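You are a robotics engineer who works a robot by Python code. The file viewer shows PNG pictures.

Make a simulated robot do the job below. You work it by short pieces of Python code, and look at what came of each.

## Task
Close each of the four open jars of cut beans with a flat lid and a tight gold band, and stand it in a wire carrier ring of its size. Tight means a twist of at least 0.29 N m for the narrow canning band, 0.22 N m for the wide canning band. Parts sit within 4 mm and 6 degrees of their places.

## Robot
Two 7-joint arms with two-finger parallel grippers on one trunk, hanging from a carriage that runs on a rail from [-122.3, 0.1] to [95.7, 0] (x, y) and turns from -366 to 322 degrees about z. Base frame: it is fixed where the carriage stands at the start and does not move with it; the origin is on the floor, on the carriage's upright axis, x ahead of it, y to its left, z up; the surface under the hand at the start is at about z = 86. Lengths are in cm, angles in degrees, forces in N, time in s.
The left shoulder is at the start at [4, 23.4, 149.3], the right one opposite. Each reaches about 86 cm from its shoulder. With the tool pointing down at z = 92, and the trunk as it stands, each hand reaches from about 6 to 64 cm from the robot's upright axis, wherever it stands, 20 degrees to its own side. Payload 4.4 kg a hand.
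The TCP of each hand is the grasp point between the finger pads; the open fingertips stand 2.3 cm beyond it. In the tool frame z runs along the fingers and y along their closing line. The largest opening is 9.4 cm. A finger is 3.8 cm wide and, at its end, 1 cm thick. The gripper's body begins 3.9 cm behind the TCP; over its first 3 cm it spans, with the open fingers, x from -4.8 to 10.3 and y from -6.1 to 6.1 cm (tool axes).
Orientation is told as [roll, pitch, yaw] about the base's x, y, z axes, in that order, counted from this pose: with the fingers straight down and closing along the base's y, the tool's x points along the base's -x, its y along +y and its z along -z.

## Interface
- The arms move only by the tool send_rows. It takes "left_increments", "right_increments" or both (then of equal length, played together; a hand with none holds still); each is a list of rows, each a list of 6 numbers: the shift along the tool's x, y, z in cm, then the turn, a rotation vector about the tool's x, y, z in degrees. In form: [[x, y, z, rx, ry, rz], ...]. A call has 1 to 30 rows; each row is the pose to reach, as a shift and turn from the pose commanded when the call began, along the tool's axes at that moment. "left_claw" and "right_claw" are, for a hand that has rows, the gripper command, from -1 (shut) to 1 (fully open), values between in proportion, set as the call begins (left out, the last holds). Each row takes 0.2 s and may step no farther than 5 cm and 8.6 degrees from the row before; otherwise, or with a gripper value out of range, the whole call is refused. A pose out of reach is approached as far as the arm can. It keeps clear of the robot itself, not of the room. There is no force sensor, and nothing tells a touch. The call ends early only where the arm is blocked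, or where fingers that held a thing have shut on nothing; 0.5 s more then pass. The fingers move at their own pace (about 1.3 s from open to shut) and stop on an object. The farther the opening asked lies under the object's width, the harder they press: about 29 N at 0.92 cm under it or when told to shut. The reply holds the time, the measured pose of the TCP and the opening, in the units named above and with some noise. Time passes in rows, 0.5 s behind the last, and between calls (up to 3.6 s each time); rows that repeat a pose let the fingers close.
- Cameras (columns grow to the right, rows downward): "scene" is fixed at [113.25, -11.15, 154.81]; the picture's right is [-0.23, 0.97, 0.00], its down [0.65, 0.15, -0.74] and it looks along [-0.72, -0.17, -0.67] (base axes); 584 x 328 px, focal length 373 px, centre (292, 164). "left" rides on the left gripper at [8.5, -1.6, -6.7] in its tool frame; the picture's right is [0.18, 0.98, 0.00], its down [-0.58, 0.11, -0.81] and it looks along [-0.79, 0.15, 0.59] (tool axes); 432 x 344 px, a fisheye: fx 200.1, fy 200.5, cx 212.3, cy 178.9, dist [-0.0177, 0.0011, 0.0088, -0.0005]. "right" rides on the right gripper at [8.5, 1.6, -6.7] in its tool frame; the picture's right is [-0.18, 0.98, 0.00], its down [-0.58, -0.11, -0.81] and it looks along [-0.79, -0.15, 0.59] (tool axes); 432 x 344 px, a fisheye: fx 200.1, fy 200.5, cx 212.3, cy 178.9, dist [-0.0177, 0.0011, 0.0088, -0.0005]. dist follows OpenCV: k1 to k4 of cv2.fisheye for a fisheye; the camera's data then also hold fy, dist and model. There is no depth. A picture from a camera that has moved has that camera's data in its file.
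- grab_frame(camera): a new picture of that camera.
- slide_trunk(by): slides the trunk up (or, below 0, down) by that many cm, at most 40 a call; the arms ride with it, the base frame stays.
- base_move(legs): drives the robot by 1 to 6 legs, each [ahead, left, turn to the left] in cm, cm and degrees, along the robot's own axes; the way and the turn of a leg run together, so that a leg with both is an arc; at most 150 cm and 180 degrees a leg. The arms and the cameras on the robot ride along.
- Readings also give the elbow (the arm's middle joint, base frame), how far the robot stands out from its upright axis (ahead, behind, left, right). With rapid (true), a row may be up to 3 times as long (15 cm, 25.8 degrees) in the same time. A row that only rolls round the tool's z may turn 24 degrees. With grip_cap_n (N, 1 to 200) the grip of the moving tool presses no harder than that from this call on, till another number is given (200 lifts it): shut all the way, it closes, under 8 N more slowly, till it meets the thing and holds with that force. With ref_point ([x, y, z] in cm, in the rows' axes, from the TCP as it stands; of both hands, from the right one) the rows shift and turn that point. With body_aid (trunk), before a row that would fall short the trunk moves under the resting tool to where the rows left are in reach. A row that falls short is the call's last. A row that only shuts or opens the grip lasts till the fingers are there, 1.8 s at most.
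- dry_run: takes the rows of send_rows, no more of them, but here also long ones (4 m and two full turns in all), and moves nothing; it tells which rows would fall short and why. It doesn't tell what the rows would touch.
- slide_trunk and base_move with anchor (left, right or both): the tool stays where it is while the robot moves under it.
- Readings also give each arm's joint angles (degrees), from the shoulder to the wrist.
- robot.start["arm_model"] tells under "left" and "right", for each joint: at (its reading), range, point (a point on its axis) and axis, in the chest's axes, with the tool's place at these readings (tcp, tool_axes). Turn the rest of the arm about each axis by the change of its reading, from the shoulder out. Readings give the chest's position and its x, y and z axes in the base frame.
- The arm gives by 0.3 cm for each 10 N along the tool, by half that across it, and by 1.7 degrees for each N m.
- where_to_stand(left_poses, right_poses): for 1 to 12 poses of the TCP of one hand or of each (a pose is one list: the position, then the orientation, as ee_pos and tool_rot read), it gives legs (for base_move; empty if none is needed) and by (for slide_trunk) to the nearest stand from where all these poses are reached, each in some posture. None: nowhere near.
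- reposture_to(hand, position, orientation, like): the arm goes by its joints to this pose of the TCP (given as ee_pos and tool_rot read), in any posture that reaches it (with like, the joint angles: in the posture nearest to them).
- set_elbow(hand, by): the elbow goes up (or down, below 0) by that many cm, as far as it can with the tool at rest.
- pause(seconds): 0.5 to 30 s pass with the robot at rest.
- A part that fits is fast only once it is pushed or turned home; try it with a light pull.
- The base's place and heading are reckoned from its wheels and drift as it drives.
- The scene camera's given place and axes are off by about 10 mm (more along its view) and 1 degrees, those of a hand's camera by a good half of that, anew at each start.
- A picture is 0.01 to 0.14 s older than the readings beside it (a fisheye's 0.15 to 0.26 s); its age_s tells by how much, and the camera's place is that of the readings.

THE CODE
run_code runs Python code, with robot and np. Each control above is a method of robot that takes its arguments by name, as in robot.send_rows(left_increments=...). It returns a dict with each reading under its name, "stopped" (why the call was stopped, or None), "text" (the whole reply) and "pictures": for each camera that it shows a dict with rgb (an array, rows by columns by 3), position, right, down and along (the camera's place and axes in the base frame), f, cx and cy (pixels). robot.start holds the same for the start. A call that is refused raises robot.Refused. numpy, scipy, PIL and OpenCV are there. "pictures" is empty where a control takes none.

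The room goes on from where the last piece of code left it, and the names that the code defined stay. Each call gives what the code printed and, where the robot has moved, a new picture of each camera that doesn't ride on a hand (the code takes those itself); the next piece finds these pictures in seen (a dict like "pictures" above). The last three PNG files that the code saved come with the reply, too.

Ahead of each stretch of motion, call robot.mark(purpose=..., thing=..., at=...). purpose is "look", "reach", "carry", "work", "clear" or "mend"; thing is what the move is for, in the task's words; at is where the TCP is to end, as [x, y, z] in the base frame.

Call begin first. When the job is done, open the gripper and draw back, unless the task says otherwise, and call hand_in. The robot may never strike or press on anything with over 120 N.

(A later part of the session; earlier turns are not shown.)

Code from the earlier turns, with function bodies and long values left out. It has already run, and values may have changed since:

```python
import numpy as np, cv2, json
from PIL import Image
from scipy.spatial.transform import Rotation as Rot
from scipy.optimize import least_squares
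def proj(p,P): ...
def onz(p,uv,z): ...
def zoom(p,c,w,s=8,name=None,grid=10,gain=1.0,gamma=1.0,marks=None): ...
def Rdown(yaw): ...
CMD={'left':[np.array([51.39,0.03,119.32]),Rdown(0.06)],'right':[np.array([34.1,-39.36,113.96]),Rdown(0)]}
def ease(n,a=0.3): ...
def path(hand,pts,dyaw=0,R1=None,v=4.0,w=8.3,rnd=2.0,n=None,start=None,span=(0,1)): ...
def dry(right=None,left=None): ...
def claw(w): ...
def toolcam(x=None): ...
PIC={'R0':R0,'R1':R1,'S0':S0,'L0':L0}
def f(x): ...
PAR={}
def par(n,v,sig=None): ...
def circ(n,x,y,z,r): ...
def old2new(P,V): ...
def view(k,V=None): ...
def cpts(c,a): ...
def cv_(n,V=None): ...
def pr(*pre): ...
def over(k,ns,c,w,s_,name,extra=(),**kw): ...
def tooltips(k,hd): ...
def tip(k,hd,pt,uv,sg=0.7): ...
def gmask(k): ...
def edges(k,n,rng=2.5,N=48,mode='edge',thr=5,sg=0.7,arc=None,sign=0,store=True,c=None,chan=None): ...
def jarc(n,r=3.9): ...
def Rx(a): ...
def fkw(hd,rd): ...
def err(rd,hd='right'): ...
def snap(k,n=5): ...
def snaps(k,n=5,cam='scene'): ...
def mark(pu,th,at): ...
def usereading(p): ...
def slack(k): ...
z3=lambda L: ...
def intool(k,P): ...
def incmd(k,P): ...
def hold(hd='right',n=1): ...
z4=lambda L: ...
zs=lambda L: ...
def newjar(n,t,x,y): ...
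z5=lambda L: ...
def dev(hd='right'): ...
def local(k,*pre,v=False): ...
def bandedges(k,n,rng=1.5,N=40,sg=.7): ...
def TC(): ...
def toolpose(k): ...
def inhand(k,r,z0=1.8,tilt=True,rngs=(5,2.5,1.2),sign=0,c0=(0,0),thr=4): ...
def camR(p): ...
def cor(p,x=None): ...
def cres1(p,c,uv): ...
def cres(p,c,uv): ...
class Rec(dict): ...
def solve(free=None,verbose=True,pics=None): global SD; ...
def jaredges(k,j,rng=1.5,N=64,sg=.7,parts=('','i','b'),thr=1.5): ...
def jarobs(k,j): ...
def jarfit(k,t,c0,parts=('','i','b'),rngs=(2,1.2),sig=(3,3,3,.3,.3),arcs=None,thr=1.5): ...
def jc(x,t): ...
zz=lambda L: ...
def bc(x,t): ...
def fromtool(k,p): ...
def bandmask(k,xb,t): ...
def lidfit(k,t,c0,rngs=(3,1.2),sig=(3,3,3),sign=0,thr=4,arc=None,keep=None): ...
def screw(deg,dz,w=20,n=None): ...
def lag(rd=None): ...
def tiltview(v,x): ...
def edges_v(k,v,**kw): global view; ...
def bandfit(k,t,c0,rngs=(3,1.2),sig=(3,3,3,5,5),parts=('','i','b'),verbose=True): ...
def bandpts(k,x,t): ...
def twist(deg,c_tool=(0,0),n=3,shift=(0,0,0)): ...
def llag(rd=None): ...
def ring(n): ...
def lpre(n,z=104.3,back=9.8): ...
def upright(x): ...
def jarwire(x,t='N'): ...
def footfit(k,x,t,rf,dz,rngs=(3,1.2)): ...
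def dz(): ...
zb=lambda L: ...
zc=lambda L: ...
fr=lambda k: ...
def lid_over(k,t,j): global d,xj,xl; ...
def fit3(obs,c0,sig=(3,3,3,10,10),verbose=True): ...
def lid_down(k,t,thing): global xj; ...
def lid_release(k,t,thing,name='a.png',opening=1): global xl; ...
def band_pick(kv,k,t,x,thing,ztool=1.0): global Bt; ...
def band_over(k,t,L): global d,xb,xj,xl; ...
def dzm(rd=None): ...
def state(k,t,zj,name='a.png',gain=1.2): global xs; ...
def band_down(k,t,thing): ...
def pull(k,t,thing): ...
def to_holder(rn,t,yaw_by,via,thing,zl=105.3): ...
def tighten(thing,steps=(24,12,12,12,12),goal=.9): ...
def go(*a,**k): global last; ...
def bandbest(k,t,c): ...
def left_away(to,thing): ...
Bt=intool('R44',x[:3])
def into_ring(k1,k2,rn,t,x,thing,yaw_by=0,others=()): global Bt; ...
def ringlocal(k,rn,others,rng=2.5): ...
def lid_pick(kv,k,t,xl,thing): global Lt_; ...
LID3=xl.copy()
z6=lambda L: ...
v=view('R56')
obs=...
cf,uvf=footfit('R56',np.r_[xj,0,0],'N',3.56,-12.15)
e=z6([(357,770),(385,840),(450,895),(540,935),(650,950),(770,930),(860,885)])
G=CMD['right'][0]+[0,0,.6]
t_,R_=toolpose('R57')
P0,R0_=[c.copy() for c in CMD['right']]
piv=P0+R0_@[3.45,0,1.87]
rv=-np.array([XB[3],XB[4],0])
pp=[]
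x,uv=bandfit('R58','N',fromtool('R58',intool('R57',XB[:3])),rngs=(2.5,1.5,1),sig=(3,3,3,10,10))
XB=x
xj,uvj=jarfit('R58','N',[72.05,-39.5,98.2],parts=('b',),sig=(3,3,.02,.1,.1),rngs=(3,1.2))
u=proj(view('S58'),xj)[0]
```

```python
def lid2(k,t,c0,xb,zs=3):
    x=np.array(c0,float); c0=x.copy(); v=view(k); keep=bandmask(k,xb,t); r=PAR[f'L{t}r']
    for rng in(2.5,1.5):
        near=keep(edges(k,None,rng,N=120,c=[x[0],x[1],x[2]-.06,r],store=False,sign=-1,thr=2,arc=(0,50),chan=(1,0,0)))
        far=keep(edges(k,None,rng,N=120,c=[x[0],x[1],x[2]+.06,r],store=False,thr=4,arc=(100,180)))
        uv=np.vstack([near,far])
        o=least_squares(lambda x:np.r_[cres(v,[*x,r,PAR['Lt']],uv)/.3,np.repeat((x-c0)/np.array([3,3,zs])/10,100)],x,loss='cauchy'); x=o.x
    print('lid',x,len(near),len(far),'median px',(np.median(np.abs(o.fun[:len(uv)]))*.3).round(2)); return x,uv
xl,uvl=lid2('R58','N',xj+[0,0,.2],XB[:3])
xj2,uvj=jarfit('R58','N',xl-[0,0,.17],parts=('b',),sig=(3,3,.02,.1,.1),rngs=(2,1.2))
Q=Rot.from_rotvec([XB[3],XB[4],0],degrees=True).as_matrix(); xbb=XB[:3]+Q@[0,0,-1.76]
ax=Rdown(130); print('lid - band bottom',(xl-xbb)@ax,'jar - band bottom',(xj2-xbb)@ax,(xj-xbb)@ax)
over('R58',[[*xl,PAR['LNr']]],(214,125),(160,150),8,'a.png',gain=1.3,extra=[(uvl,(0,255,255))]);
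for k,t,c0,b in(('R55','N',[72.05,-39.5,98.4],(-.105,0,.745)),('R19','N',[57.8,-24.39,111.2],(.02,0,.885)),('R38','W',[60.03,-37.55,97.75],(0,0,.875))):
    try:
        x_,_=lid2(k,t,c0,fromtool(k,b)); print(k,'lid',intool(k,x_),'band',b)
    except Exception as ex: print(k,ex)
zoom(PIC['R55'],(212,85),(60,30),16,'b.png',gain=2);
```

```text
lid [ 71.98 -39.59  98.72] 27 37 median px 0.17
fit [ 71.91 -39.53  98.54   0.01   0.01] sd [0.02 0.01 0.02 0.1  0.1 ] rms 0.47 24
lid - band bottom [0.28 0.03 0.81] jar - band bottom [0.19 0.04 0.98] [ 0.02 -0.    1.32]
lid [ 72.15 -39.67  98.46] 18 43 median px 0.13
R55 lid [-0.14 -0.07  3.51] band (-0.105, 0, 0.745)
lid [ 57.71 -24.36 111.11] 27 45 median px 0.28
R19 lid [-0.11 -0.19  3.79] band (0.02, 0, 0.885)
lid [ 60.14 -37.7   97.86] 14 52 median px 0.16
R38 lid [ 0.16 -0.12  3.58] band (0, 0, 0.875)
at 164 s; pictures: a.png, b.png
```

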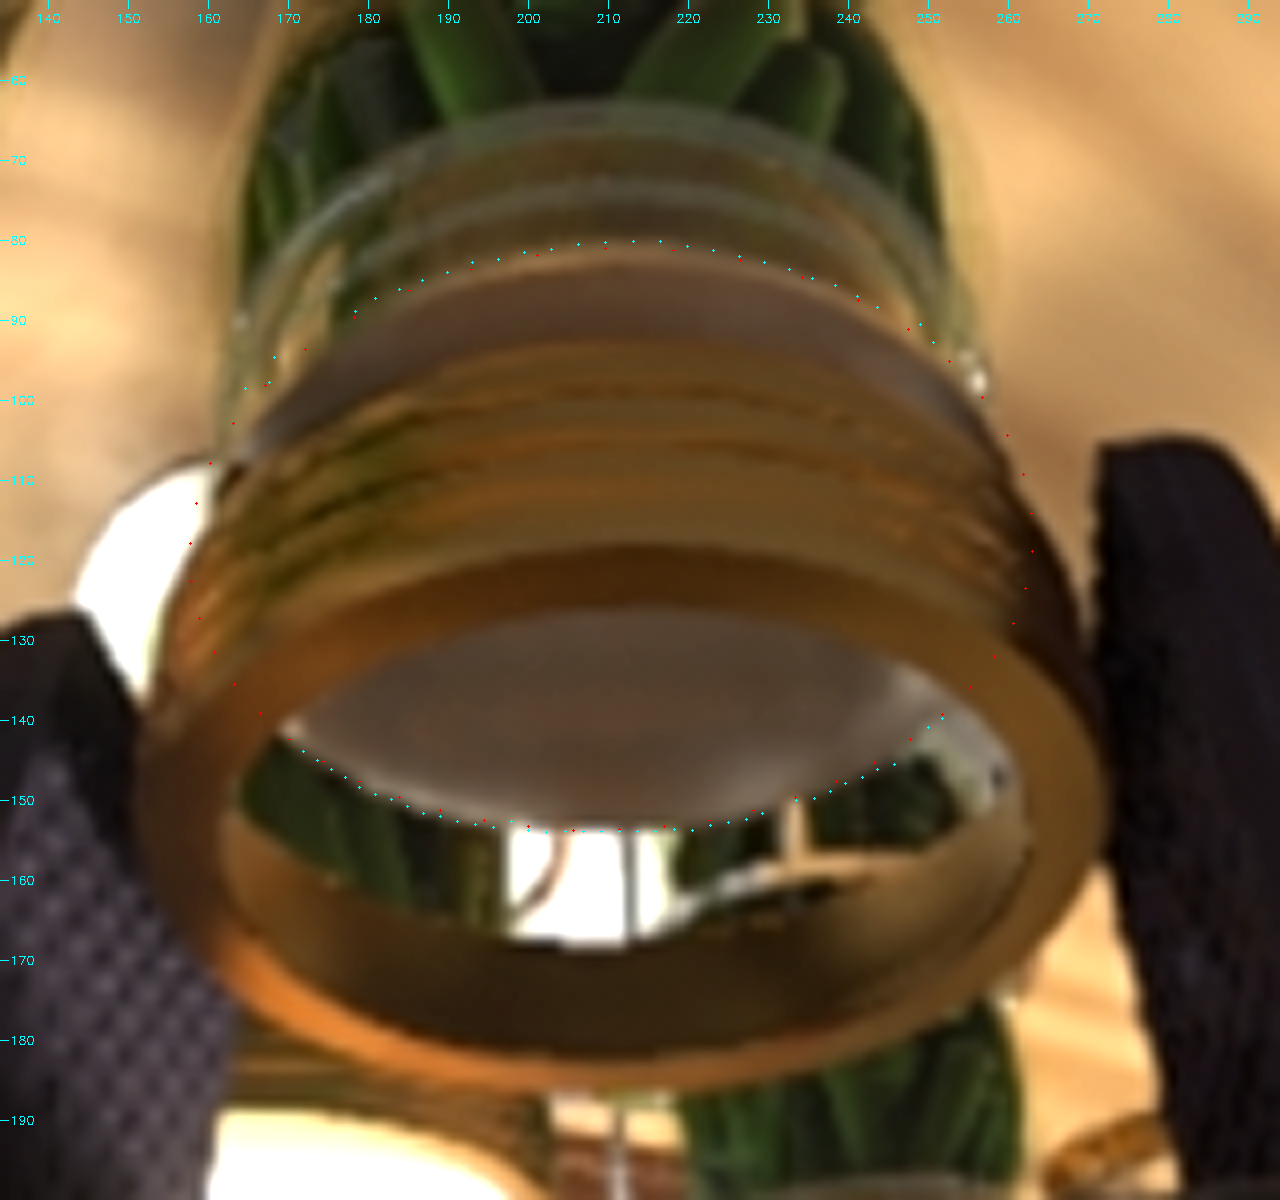

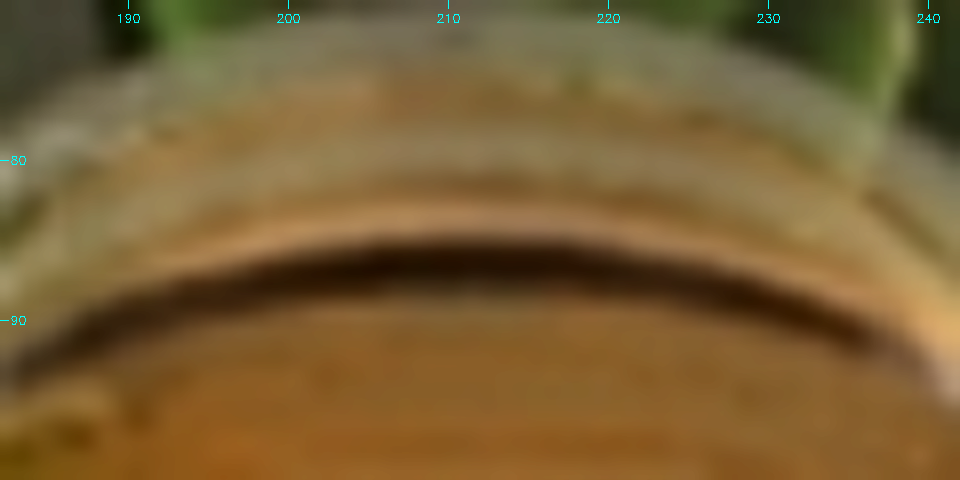

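```python
def lid_edges(k,t,x,rng=1.5,keep=lambda u:u,arcn=45):
    r=PAR[f'L{t}r']; E=lambda **kw: edges(k,None,rng,N=120,store=False,**kw); K=lambda u: keep(u) if len(u) else u
    return (K(E(c=[x[0],x[1],x[2]-.08,r],sign=-1,thr=2,arc=(0,arcn),chan=(1,0,0))),K(E(c=[x[0],x[1],x[2]+.1,r-.05],sign=1,thr=2,arc=(0,arcn),chan=(1,0,-.5))),K(E(c=[x[0],x[1],x[2]+.06,r],thr=4,arc=(75,180))))
for k,c0 in(('R52',LID3),('R50',fromtool('R50',(.07,0,1.66))),('R14',fromtool('R14',(.18,0,1.66))),('R48',[31.89,-37.41,88.23]),('R12',cv_('LN2')[:3])):
    v=view(k); a,b,c=lid_edges(k,'N',c0)
    f=lambda p:np.r_[cres(v,[p[0],p[1],p[2]-p[3]/2,3.33],a),cres(v,[p[0],p[1],p[2]+p[3]/2,p[4]],b) if len(b) else [],cres(v,[p[0],p[1],p[2]+p[3]/2,3.33],c)]/.3
    o=least_squares(f,np.r_[c0,.15,3.28],loss='cauchy'); print(k,len(a),len(b),len(c),o.x,'shift',intool(k,o.x[:3])-intool(k,c0))
def lid3(k,t,c0,xb,th=.17,dr=.06,zs=3):
    x=np.array(c0,float); c0=x.copy(); v=view(k); r=PAR[f'L{t}r']
    for rng in(2.5,1.3):
        a,b,c=lid_edges(k,t,x,rng,bandmask(k,xb,t),arcn=70)
        f=lambda p:np.r_[np.concatenate([cres(v,[p[0],p[1],p[2]+s_*th/2,rr],u)/.3 for s_,rr,u in((-1,r,a),(1,r-dr,b),(1,r,c)) if len(u)]),np.repeat((p-c0)/np.array([3,3,zs])/10,100)]
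        x=least_squares(f,x,loss='cauchy').x
    print('lid',x,len(a),len(b),len(c)); return x,np.vstack([u for u in(a,b,c) if len(u)])
xl,uvl=lid3('R58','N',xj+[0,0,.25],XB[:3]); print((xl-xbb)@ax)
x_,_=lid3('R55','N',[72.1,-39.6,98.4],fromtool('R55',(-.105,0,.745))); print(intool('R55',x_))
over('R58',[[*xl,PAR['LNr']]],(214,125),(160,150),8,'a.png',gain=1.3,extra=[(uvl,(0,255,255))]);
for k in('R50','R51','R52','R55','R56','R57','R58'):
    try:
        print(k,'pose z - cmd',round(toolpose(k)[0][2]-PIC[k]['cmd'][0][2],2))
    except Exception as ex: print(ex)
```

```text
R52 18 29 70 [ 72.02 -39.59  98.35   0.21   3.27] shift [-0.01 -0.01  0.06]
R50 29 29 39 [ 72.13 -39.69 100.13   0.17   3.27] shift [-0.03 -0.02  0.05]
R14 30 22 30 [ 57.98 -24.58 113.03   0.18   3.27] shift [-0.01 -0.03  0.03]
R48 30 25 70 [ 31.88 -37.46  88.12   0.25   3.25] shift [-0.05 -0.01  0.11]
R12 30 26 70 [ 42.9  -37.06  88.39   0.19   3.23] shift [-0.05 -0.02  0.1 ]
lid [ 71.92 -39.54  98.64] 27 39 38
[0.2  0.04 0.88]
lid [ 72.12 -39.63  98.39] 19 23 39
[-0.19 -0.07  3.58]
R50 pose z - cmd -0.16
R51 pose z - cmd -0.1
R52 pose z - cmd -0.06
R55 pose z - cmd -0.12
R56 pose z - cmd 0.15
R57 pose z - cmd -0.05
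R58 pose z - cmd -0.12
at 164 s; pictures: a.png
```

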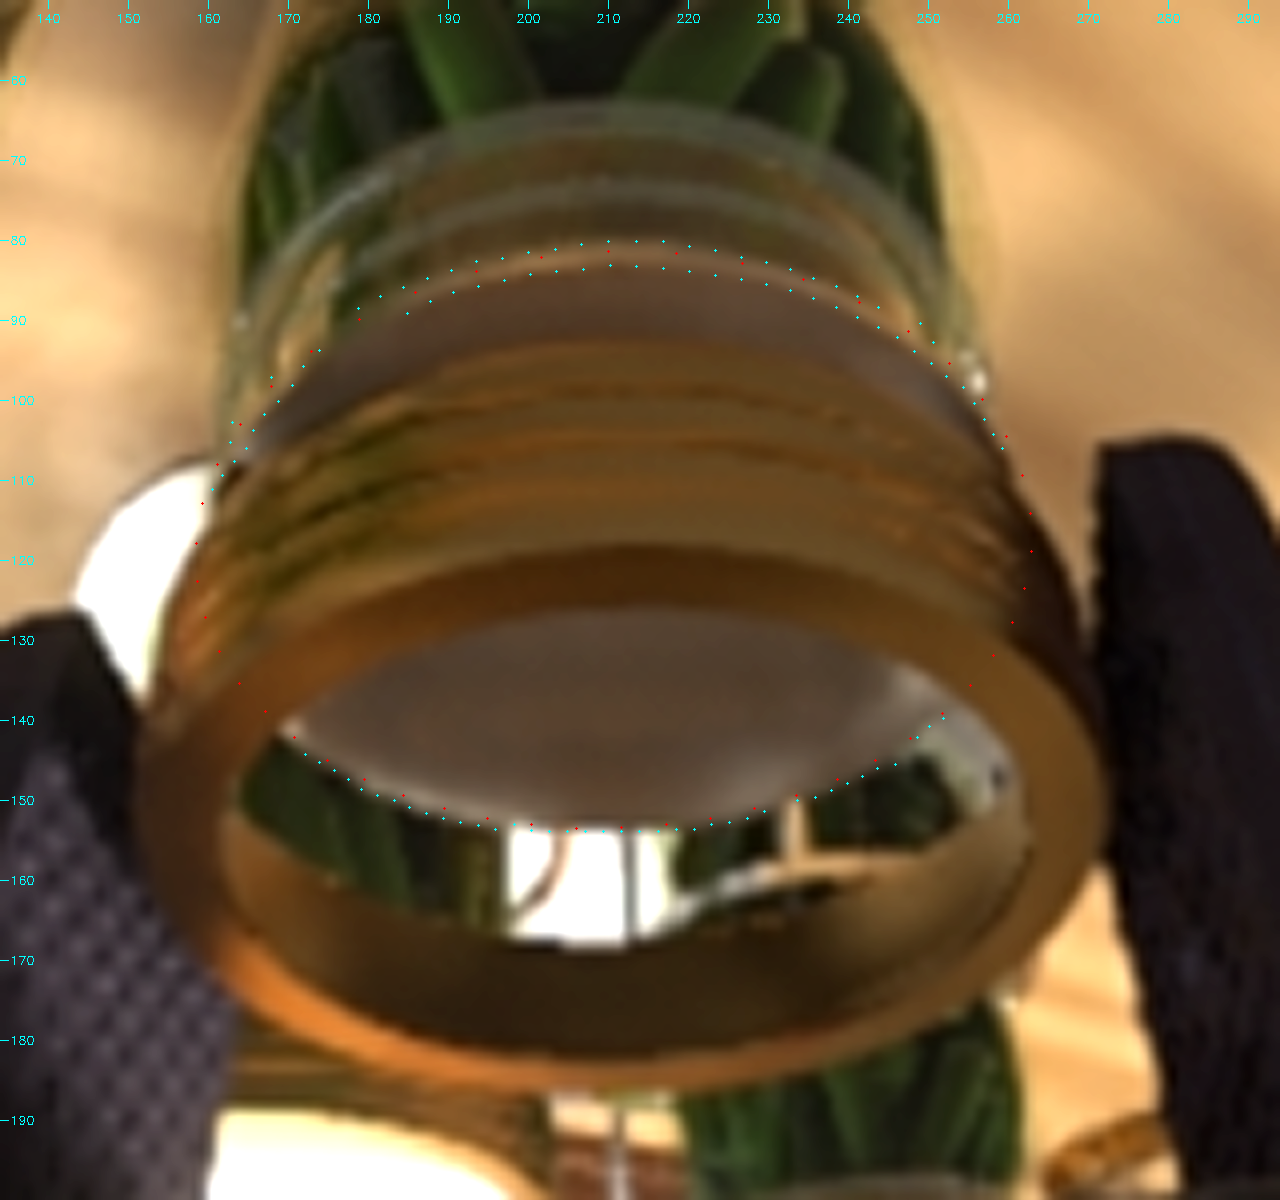

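```python
import inspect
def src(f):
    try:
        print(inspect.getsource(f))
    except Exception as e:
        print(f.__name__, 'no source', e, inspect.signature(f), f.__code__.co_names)
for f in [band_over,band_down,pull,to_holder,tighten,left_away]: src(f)
```

```text
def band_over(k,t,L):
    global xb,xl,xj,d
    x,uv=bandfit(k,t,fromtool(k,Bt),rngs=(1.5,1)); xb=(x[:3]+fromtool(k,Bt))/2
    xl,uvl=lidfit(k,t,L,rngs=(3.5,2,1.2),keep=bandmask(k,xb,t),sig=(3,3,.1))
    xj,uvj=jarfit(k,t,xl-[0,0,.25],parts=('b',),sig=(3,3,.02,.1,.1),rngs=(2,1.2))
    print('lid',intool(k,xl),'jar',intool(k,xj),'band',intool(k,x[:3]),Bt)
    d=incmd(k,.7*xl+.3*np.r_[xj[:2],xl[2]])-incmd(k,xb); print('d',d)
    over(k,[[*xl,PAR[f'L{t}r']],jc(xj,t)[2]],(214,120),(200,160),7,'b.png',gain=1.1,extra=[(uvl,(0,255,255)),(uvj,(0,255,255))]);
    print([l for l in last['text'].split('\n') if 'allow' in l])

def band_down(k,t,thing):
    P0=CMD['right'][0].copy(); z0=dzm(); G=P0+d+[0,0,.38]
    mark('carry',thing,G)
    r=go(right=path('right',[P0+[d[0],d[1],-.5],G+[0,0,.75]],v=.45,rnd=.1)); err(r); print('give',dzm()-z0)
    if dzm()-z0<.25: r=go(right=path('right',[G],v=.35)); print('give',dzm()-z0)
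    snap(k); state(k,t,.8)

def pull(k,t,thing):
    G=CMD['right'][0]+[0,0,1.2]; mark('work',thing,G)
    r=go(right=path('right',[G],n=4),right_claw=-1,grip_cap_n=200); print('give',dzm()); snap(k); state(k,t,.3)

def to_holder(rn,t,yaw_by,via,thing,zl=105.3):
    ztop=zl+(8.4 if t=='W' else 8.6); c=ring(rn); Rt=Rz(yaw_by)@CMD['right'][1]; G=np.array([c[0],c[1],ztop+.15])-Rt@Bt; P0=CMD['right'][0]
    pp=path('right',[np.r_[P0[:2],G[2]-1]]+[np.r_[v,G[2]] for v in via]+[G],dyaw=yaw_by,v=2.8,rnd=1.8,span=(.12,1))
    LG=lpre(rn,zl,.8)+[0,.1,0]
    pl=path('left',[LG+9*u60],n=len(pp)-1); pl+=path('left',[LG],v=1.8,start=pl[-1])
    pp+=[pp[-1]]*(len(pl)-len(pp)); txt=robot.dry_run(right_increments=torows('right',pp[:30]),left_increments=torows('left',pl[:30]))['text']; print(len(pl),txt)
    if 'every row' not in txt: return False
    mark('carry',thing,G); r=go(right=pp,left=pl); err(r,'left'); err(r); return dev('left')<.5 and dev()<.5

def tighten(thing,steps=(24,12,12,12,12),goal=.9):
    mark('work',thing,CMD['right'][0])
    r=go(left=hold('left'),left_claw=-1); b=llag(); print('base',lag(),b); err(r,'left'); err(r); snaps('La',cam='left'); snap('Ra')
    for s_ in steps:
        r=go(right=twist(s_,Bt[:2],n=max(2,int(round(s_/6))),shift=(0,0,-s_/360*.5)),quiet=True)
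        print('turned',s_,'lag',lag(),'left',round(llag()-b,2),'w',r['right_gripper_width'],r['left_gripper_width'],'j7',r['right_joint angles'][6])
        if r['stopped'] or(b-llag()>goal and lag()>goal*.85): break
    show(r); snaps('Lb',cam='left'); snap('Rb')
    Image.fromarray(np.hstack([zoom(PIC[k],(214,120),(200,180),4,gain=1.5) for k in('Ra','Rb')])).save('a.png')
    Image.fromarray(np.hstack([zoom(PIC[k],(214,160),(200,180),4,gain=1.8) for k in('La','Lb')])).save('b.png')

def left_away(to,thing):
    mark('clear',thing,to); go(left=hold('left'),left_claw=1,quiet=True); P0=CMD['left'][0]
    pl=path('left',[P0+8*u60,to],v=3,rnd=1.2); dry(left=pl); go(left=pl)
at 164 s; pictures: none, as the robot has not moved
```

```python
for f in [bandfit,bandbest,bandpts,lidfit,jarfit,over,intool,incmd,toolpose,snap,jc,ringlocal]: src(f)
print({k:round(v,3) for k,v in PAR.items() if not (k[0] in 'RS' and 'd' in k[1:])})
Image.fromarray(zoom(PIC['R58'],(214,130),(220,180),6,gain=1.2)).save('a.png')
```

```text
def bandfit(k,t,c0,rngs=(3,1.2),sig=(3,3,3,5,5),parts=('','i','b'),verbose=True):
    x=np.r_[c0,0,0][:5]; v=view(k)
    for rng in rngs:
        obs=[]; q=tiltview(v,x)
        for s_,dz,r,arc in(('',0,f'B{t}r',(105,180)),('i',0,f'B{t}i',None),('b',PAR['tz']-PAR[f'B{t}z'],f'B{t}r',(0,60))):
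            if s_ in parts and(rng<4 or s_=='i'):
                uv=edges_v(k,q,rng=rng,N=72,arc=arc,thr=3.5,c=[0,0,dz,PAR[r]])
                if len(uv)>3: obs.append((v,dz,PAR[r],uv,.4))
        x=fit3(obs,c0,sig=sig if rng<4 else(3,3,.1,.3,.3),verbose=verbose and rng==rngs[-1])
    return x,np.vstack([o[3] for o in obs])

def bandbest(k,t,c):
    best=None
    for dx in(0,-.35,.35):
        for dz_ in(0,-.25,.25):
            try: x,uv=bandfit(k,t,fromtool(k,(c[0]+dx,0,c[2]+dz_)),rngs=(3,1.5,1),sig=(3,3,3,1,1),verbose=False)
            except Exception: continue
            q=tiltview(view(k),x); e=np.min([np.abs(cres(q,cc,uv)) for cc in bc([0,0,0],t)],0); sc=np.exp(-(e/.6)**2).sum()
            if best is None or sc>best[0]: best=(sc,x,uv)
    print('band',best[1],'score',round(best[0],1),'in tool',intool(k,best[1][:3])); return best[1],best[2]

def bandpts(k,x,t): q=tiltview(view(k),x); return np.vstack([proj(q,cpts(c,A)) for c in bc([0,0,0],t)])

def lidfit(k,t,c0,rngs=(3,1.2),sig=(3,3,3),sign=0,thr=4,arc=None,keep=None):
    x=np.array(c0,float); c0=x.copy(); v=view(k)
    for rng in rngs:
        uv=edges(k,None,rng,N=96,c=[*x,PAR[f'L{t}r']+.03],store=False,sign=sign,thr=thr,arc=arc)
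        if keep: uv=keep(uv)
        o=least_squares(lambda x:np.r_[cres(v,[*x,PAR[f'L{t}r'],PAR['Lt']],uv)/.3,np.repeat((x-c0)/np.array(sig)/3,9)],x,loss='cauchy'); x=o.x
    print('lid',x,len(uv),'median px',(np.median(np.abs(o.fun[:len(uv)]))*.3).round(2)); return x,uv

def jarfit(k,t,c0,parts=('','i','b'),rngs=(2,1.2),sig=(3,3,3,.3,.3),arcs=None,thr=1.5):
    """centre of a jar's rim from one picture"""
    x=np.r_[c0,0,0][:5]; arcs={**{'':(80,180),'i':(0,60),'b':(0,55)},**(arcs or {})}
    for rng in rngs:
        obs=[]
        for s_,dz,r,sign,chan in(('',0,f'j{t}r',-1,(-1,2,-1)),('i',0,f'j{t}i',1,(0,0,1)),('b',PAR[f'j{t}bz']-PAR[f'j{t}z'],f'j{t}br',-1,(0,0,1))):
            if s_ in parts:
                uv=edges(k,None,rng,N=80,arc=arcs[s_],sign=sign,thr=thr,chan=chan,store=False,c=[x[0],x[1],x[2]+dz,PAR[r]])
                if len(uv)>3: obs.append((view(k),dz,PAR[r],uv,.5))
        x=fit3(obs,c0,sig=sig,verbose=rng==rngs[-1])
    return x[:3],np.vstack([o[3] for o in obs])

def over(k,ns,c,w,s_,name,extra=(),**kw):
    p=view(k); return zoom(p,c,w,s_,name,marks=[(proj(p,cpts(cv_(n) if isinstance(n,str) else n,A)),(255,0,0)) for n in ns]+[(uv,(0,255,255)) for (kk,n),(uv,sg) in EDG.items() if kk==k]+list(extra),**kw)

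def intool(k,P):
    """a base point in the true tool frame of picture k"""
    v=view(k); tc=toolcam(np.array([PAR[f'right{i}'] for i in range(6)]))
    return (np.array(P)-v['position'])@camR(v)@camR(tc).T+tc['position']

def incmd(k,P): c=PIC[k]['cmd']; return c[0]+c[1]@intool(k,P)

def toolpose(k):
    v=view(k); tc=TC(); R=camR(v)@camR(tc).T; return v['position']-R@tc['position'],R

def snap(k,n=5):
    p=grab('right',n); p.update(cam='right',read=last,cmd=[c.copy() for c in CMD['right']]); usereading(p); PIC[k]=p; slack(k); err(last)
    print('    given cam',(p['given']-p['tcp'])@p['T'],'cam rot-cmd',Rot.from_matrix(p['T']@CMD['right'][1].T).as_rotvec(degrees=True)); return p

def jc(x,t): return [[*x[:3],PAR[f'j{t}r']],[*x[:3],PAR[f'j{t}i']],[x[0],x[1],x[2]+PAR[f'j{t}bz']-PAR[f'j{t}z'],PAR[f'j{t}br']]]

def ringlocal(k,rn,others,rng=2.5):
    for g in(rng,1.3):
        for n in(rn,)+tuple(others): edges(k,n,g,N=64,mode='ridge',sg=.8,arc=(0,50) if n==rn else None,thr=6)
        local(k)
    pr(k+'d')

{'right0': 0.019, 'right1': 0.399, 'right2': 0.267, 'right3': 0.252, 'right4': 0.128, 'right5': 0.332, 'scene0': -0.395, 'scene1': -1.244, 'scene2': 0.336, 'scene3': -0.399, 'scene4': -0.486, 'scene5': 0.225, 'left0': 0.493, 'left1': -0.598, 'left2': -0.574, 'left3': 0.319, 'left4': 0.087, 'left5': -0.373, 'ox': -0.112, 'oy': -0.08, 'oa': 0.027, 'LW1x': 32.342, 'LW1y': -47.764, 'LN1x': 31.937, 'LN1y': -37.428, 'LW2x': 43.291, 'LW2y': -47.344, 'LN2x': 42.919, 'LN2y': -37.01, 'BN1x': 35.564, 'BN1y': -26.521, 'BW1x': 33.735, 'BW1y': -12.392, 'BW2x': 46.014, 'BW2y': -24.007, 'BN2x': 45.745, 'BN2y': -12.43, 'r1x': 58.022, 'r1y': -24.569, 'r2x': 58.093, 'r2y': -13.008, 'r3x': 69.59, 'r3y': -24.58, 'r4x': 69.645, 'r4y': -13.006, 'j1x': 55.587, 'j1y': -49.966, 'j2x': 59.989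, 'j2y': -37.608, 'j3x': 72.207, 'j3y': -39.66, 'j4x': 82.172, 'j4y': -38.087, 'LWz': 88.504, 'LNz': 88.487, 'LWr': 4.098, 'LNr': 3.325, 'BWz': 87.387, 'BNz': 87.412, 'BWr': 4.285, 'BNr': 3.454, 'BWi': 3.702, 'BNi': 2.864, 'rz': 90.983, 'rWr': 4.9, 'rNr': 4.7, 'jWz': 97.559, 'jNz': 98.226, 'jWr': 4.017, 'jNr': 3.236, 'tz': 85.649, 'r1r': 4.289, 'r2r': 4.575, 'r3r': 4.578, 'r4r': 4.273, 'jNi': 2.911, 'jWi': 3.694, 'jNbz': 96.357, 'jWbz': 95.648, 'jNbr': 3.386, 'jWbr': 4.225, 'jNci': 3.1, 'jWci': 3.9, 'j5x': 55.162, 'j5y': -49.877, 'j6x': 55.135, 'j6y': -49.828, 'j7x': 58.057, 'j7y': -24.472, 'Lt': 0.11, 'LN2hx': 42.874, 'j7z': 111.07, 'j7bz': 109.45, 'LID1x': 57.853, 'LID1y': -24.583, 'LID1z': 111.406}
at 164 s; pictures: a.png
```

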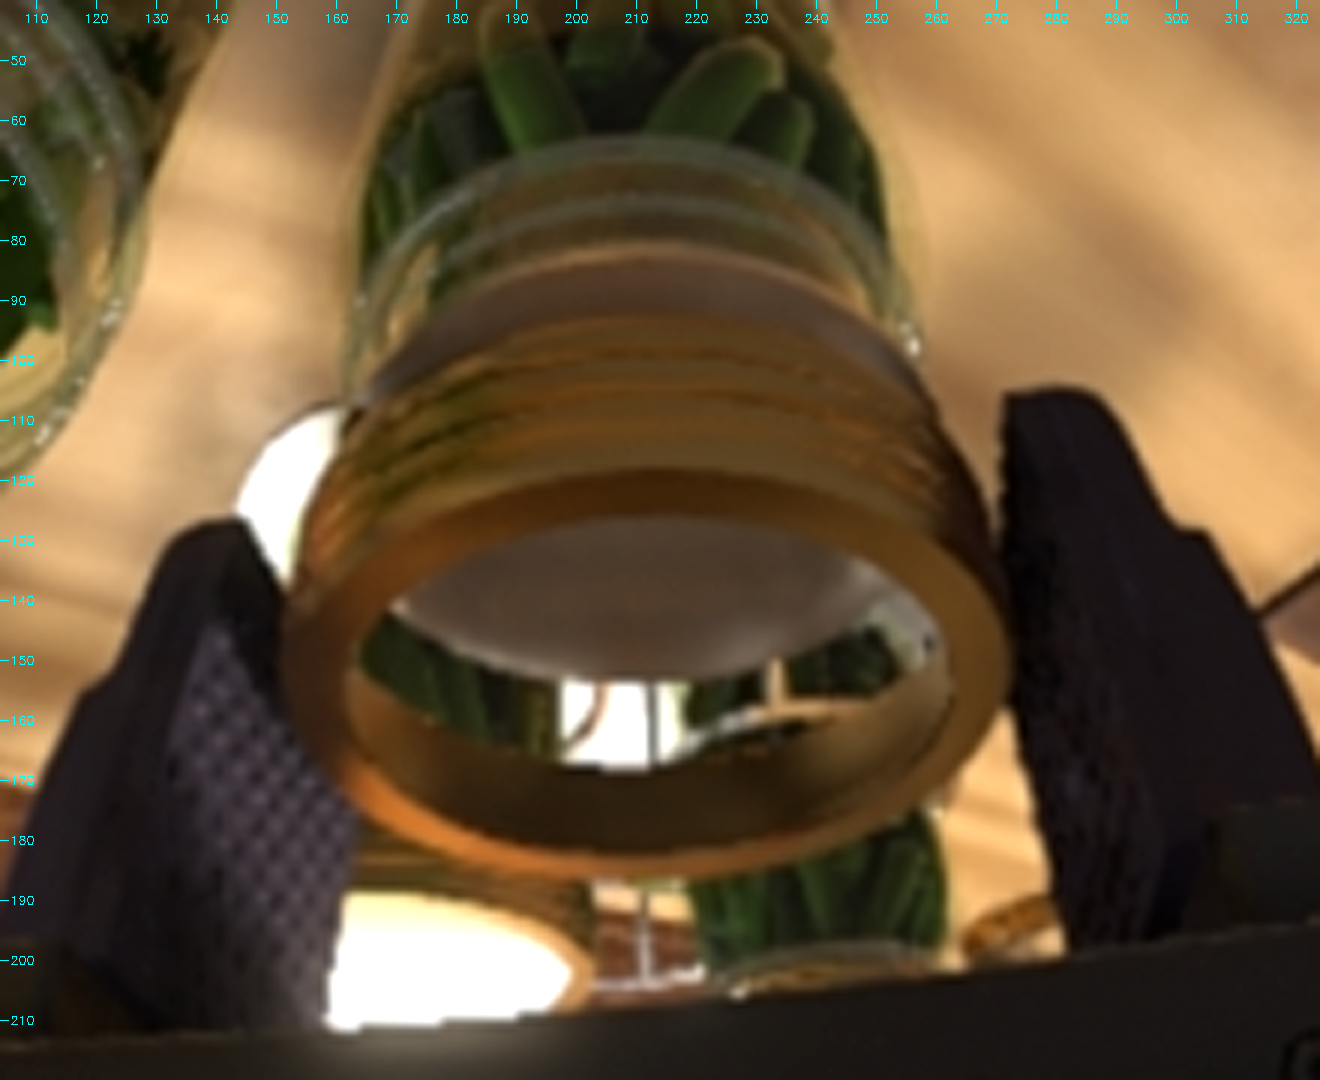

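```python
Bt=intool('R58',XB[:3]); print(Bt)
A130=Rdown(130); P0=CMD['right'][0].copy(); sh=A130@[.1,.04,0]
mark('mend','narrow gold band',P0+sh-[0,0,2.5]); z0=dzm()
r=go(right=path('right',[P0+sh-[0,0,.6]],n=3)); print('give',dzm()-z0); snap('R59')
def tiltband(k,t,c,tl,rngs=(2,1.2,1)):
    x=np.r_[c,tl]; v=view(k)
    for rng in rngs:
        obs=[]; q=tiltview(v,x)
        for s_,dz,r,arc in(('',0,f'B{t}r',(105,180)),('i',0,f'B{t}i',None),('b',PAR['tz']-PAR[f'B{t}z'],f'B{t}r',(0,60))):
            uv=edges_v(k,q,rng=rng,N=72,arc=arc,thr=3.5,c=[0,0,dz,PAR[r]])
            if len(uv)>3: obs.append((v,dz,PAR[r],uv,.4))
        x=fit3(obs,c,sig=(3,3,3,5,5),verbose=rng==rngs[-1])
    return x,np.vstack([o[3] for o in obs])
k='R59'; XB,uv=tiltband(k,'N',fromtool(k,Bt),(0,0)); print(intool(k,XB[:3]))
xb=fromtool(k,Bt); xbb=xb-[0,0,1.76]
for zs,z in((3,98.5),(.003,98.39)):
    xl,uvl=lid3(k,'N',np.r_[xb[:2],z],xb,zs=zs); print((xl-xbb)@A130)
xj,uvj=jarfit(k,'N',np.r_[xb[:2],98.22],parts=('b',),sig=(3,3,.02,.1,.1),rngs=(2,1.2)); print((xj-xbb)@A130)
over(k,[],(214,130),(160,140),8,'a.png',gain=1.2,extra=[(bandpts(k,XB,'N'),(255,0,0)),(uvl,(0,255,255)),(uvj,(0,255,255))]);
```

```text
[-0.27 -0.    0.73]
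t 164.9 stopped: None chest [59.46, -0.0, 152.39]
  right [72.16, -39.63, 101.29] [0.2, -9.6, 129.9] w 7.22 q [65.9, -3.6, -119.2, 68.9, 82.7, -63.5, -131.9] elb [47.09, -39.77, 135.79] | cmd [ 72.28 -39.61 101.48] [  0.03  -9.49 130.  ]
give -0.01992610229285674
    right read-cmd [-0.12 -0.02 -0.19] [-0.03  0.2  -0.07] fk-cmd [-0.08  0.02  0.04] [ 0.06  0.17 -0.08]
    given cam [ 8.48  1.64 -6.85] cam rot-cmd [ 0.12  0.29 -0.14]
fit [ 71.89 -39.29 100.67   0.73   0.25] sd [0.01 0.02 0.01 0.15 0.17] rms 0.99 101
[-0.31 -0.02  0.8 ]
lid [ 74.54 -41.64 100.95] 15 6 19
[ 3.46 -0.54 -1.99]
lid [ 72.01 -39.54  98.39] 32 38 40
[0.22 0.05 0.58]
fit [ 71.99 -39.51  98.22   0.01   0.  ] sd [0.01 0.01 0.02 0.1  0.1 ] rms 0.69 25
[0.18 0.04 0.75]
at 165 s; pictures: scene, a.png
```

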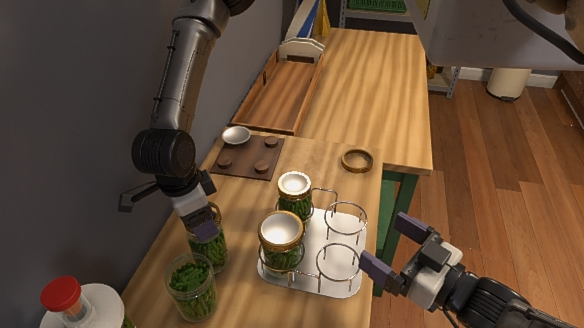

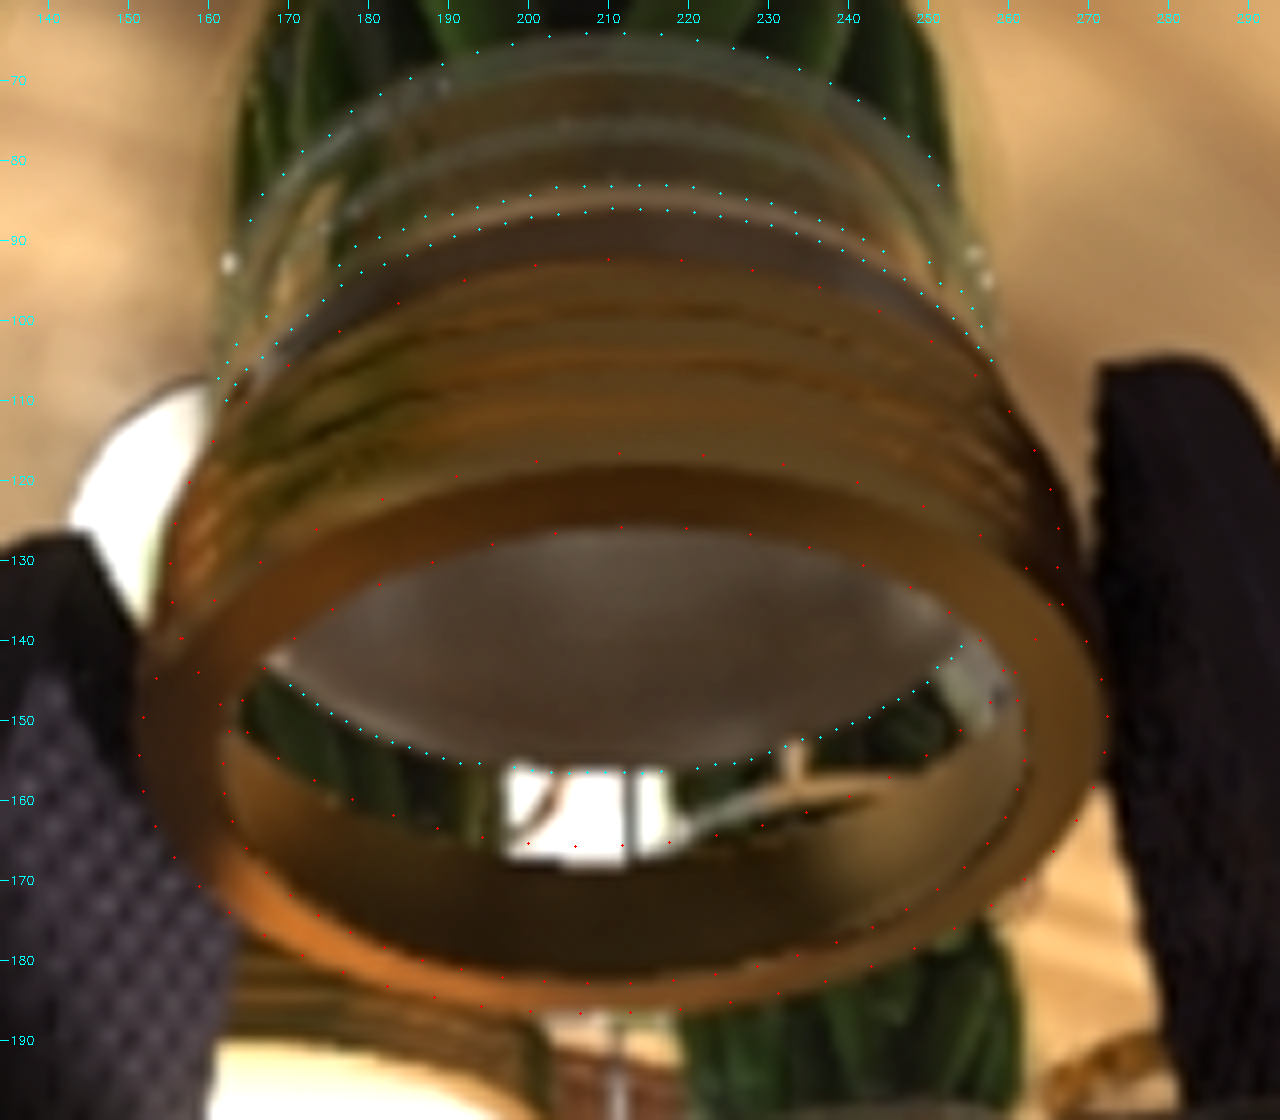

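```python
for k in('R58','R59'):
    xb=fromtool(k,Bt); xbb=xb-[0,0,1.76]; print(k,'cam z - cmd-based', view(k)['position']-incmd(k,view(k)['position']))
    x0,_=lid3(k,'N',np.array([72.01,-39.54,98.39]) if k=='R59' else np.array([71.95,-39.5,98.5]),xb,zs=.003)
    for zs in(.003,3):
        xl,uvl=lid3(k,'N',x0,xb,zs=zs); print('   ',(xl-xbb)@A130,'cmd frame',incmd(k,xl))
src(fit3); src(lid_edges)
```

```text
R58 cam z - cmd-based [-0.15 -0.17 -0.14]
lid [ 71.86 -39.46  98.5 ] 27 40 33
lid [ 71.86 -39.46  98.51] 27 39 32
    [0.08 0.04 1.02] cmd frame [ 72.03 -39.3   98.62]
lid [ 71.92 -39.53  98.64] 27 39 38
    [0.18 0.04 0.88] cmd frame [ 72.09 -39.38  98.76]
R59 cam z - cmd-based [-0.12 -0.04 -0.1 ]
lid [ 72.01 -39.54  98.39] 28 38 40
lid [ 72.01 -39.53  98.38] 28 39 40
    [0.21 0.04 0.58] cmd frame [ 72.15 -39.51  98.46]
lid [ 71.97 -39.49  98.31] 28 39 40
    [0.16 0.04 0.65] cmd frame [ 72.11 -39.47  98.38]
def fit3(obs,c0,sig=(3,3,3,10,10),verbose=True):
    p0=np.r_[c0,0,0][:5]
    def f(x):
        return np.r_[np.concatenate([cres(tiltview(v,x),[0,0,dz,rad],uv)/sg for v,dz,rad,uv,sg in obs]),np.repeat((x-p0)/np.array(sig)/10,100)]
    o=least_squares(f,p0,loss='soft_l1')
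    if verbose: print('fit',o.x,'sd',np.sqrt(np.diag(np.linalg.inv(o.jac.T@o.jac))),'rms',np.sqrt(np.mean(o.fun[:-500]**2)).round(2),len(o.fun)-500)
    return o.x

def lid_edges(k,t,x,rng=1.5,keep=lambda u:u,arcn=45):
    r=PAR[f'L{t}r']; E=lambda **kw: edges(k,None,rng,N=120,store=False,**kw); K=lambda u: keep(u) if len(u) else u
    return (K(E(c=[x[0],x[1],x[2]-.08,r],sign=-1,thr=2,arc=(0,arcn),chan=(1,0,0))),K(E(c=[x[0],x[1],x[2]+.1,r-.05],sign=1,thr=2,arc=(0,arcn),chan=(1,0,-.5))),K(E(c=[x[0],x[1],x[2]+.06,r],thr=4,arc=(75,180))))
at 165 s; pictures: none, as the robot has not moved
```

```python
P0=CMD['right'][0].copy(); sh=A130@[.13,.04,0]
r=go(right=path('right',[P0+sh-[0,0,.15],P0+sh-[0,0,1.15]],n=6,rnd=.05)); print('give',dzm()-z0); snap('R60')
k='R60'; XB,uv=tiltband(k,'N',fromtool(k,Bt),(0,0),rngs=(3,2,1.2,1)); print(intool(k,XB[:3]))
xb=fromtool(k,Bt); xbb=xb-[0,0,1.76]
xj,uvj=jarfit(k,'N',np.r_[xb[:2],98.22],parts=('b',),sig=(3,3,.02,.1,.1),rngs=(2,1.2)); print((xj-xbb)@A130)
over(k,[],(214,130),(160,140),8,'a.png',gain=1.2,extra=[(bandpts(k,XB,'N'),(255,0,0)),(uvj,(0,255,255))]);
```

```text
t 166.3 stopped: None chest [59.46, -0.0, 152.39]
  right [72.25, -39.77, 100.36] [0.2, -9.6, 129.9] w 7.22 q [64.6, -4.2, -119.3, 66.6, 82.4, -63.0, -133.2] elb [47.23, -38.83, 134.87] | cmd [ 72.33 -39.74 100.33] [  0.03  -9.49 130.  ]
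give 0.14793777272690534
    right read-cmd [-0.08 -0.03  0.03] [-0.03  0.2  -0.07] fk-cmd [-0.06  0.05  0.15] [-0.    0.13  0.04]
    given cam [ 8.58  1.72 -6.53] cam rot-cmd [ 0.08  0.12 -0.13]
fit [ 71.99 -39.51  99.64   0.21   0.41] sd [0.01 0.01 0.01 0.14 0.16] rms 0.95 101
[-0.26 -0.01  0.74]
fit [ 72.   -39.45  98.22   0.01   0.  ] sd [0.02 0.01 0.02 0.1  0.1 ] rms 0.7 25
[-0.03 -0.06 -0.34]
at 166 s; pictures: scene, a.png
```

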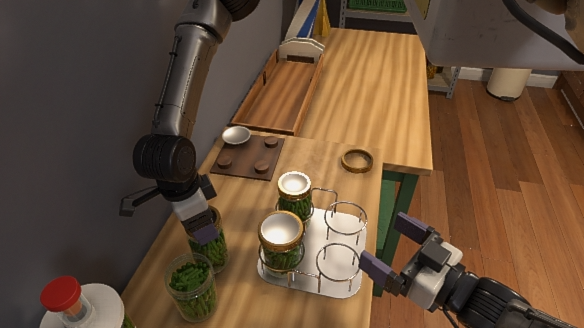

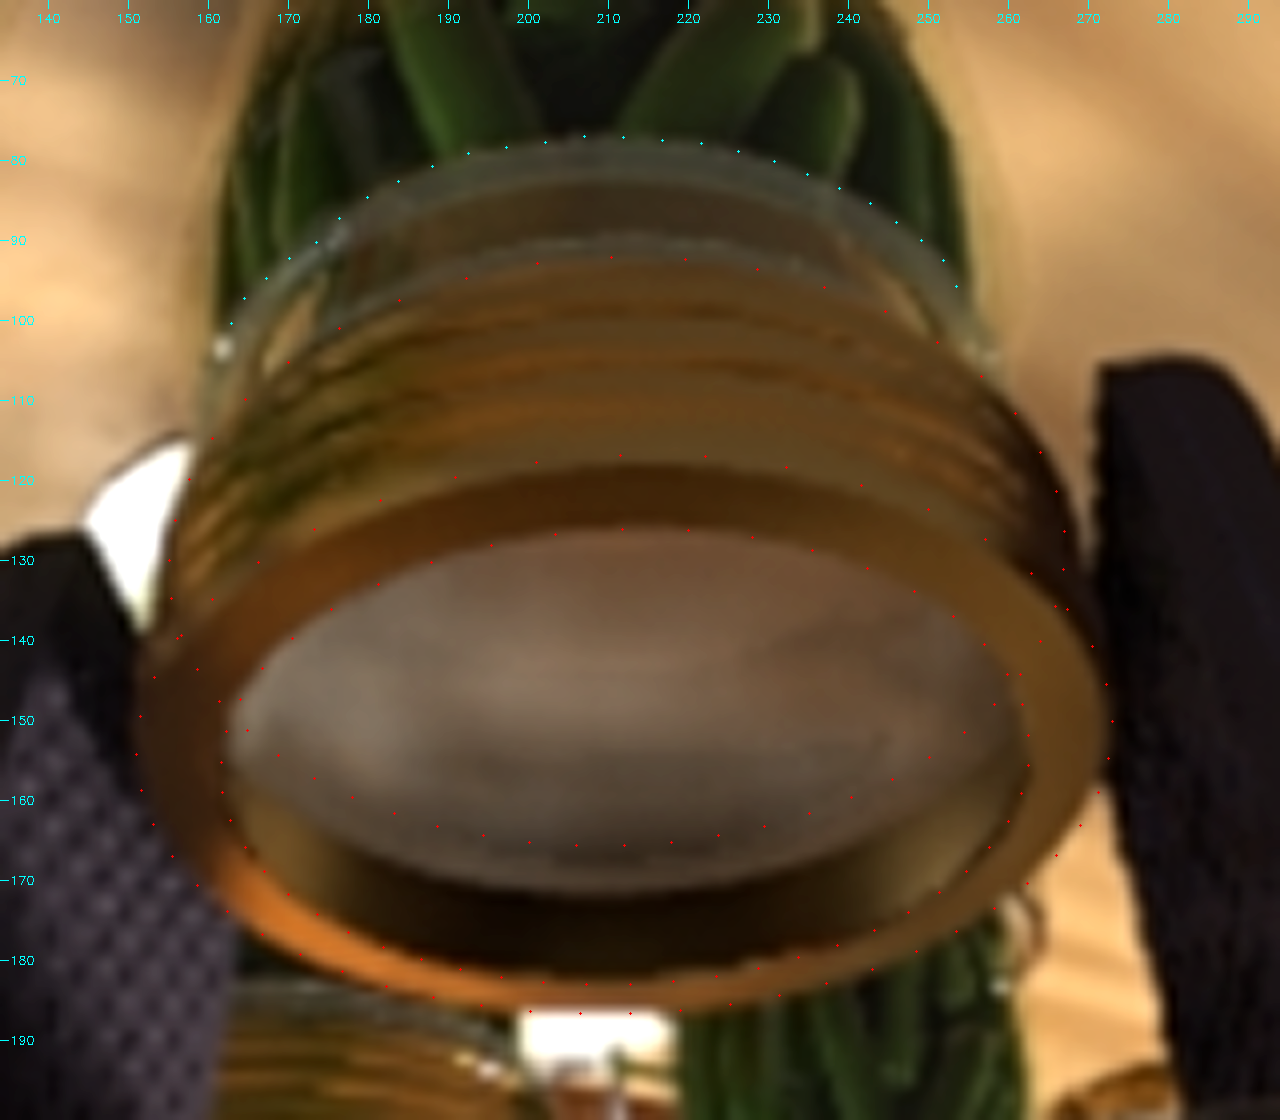

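```python
P0=CMD['right'][0].copy(); sh=A130@[-.02,-.03,0]
r=go(right=path('right',[P0+sh-[0,0,.72]],n=4)); print('give',dzm()-z0); snap('R61')
k='R61'; XB,uv=tiltband(k,'N',fromtool(k,Bt),(0,0),rngs=(3,2,1.2,1)); print(intool(k,XB[:3]), incmd(k,XB[:3]))
over(k,[],(214,130),(160,140),6,'a.png',gain=1.2,extra=[(bandpts(k,XB,'N'),(255,0,0))]);
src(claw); print([ (j['range']) for j in robot.start['arm_model']['right']['joints']] if 'joints' in robot.start['arm_model']['right'] else robot.start['arm_model']['right'].keys())
```

```text
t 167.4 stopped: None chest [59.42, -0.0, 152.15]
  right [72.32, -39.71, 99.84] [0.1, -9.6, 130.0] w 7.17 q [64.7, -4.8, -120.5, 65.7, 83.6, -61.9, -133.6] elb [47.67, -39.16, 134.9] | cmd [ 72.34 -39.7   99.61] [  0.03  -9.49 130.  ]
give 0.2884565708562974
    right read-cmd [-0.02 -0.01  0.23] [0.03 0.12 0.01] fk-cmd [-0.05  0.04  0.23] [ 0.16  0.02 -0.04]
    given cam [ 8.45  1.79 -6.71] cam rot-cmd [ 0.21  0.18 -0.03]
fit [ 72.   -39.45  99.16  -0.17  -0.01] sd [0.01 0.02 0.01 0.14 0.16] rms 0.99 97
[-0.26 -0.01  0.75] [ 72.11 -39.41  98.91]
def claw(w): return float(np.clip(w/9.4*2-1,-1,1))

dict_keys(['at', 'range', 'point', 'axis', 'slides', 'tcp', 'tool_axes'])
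at 167 s; pictures: scene, a.png
```

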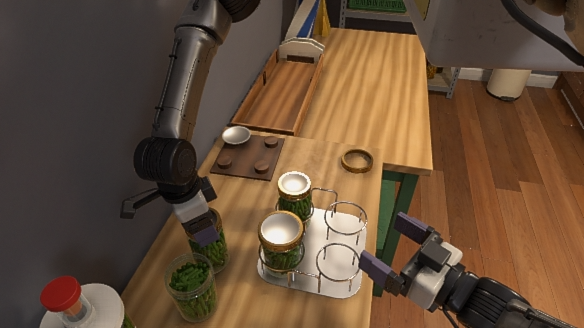

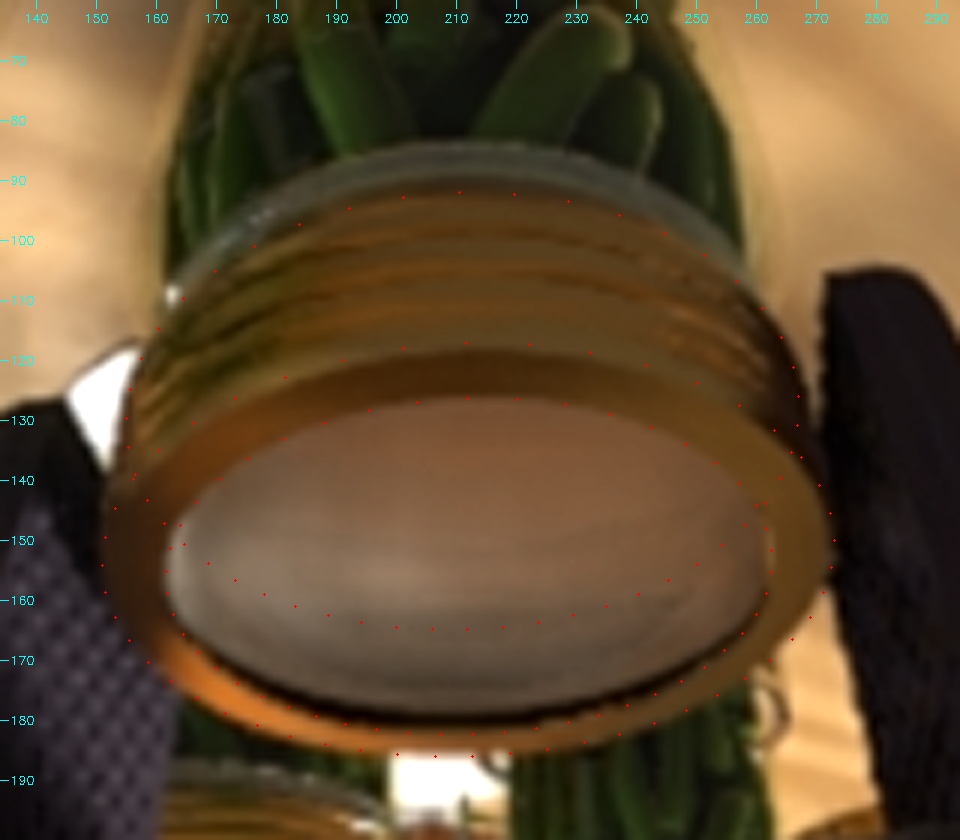

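```python
print(robot.start['arm_model']['right']['range'])
G=np.array([72.08,-39.43,100.05]); mark('mend','narrow gold band',G)
r=go(right=hold(),right_claw=claw(8.6),quiet=True); print(r['right_gripper_width'],dzm())
pp=path('right',[G],R1=Rdown(140),n=4); dry(right=pp)
if r['right_gripper_width']>8.2:
    r=go(right=pp); snap('R62'); k='R62'
    x,uv=bandbest(k,'N',(0,0,.95)); over(k,[],(214,130),(200,160),6,'a.png',gain=1.2,extra=[(bandpts(k,x,'N'),(255,0,0))]);
```

```text
[[-66.0, 170.0], [-23.0, 147.0], [-147.0, 147.0], [2.0, 144.0], [-164.0, 164.0], [-115.0, 115.0], [-172.0, 172.0]]
8.62 -0.06494461894135384
dry [4] every row is in reach
t 169.5 stopped: None chest [59.43, 0.01, 152.14]
  right [72.04, -39.48, 100.09] [0.4, 0.1, 140.0] w 8.62 q [66.9, -2.2, -123.6, 74.7, 71.8, -54.6, -131.3] elb [45.97, -39.68, 135.94] | cmd [ 72.08 -39.43 100.05] [  0.   0. 140.]
    right read-cmd [-0.04 -0.05  0.04] [-0.37  0.18 -0.  ] fk-cmd [-0.09  0.   -0.06] [-0.43  0.15 -0.03]
    given cam [ 8.42  1.74 -6.58] cam rot-cmd [-0.33  0.17 -0.07]
band [ 72.1  -39.54  99.29  -0.4   -0.24] score 84.3 in tool [ 0.13 -0.06  0.74]
at 169 s; pictures: scene, a.png
```

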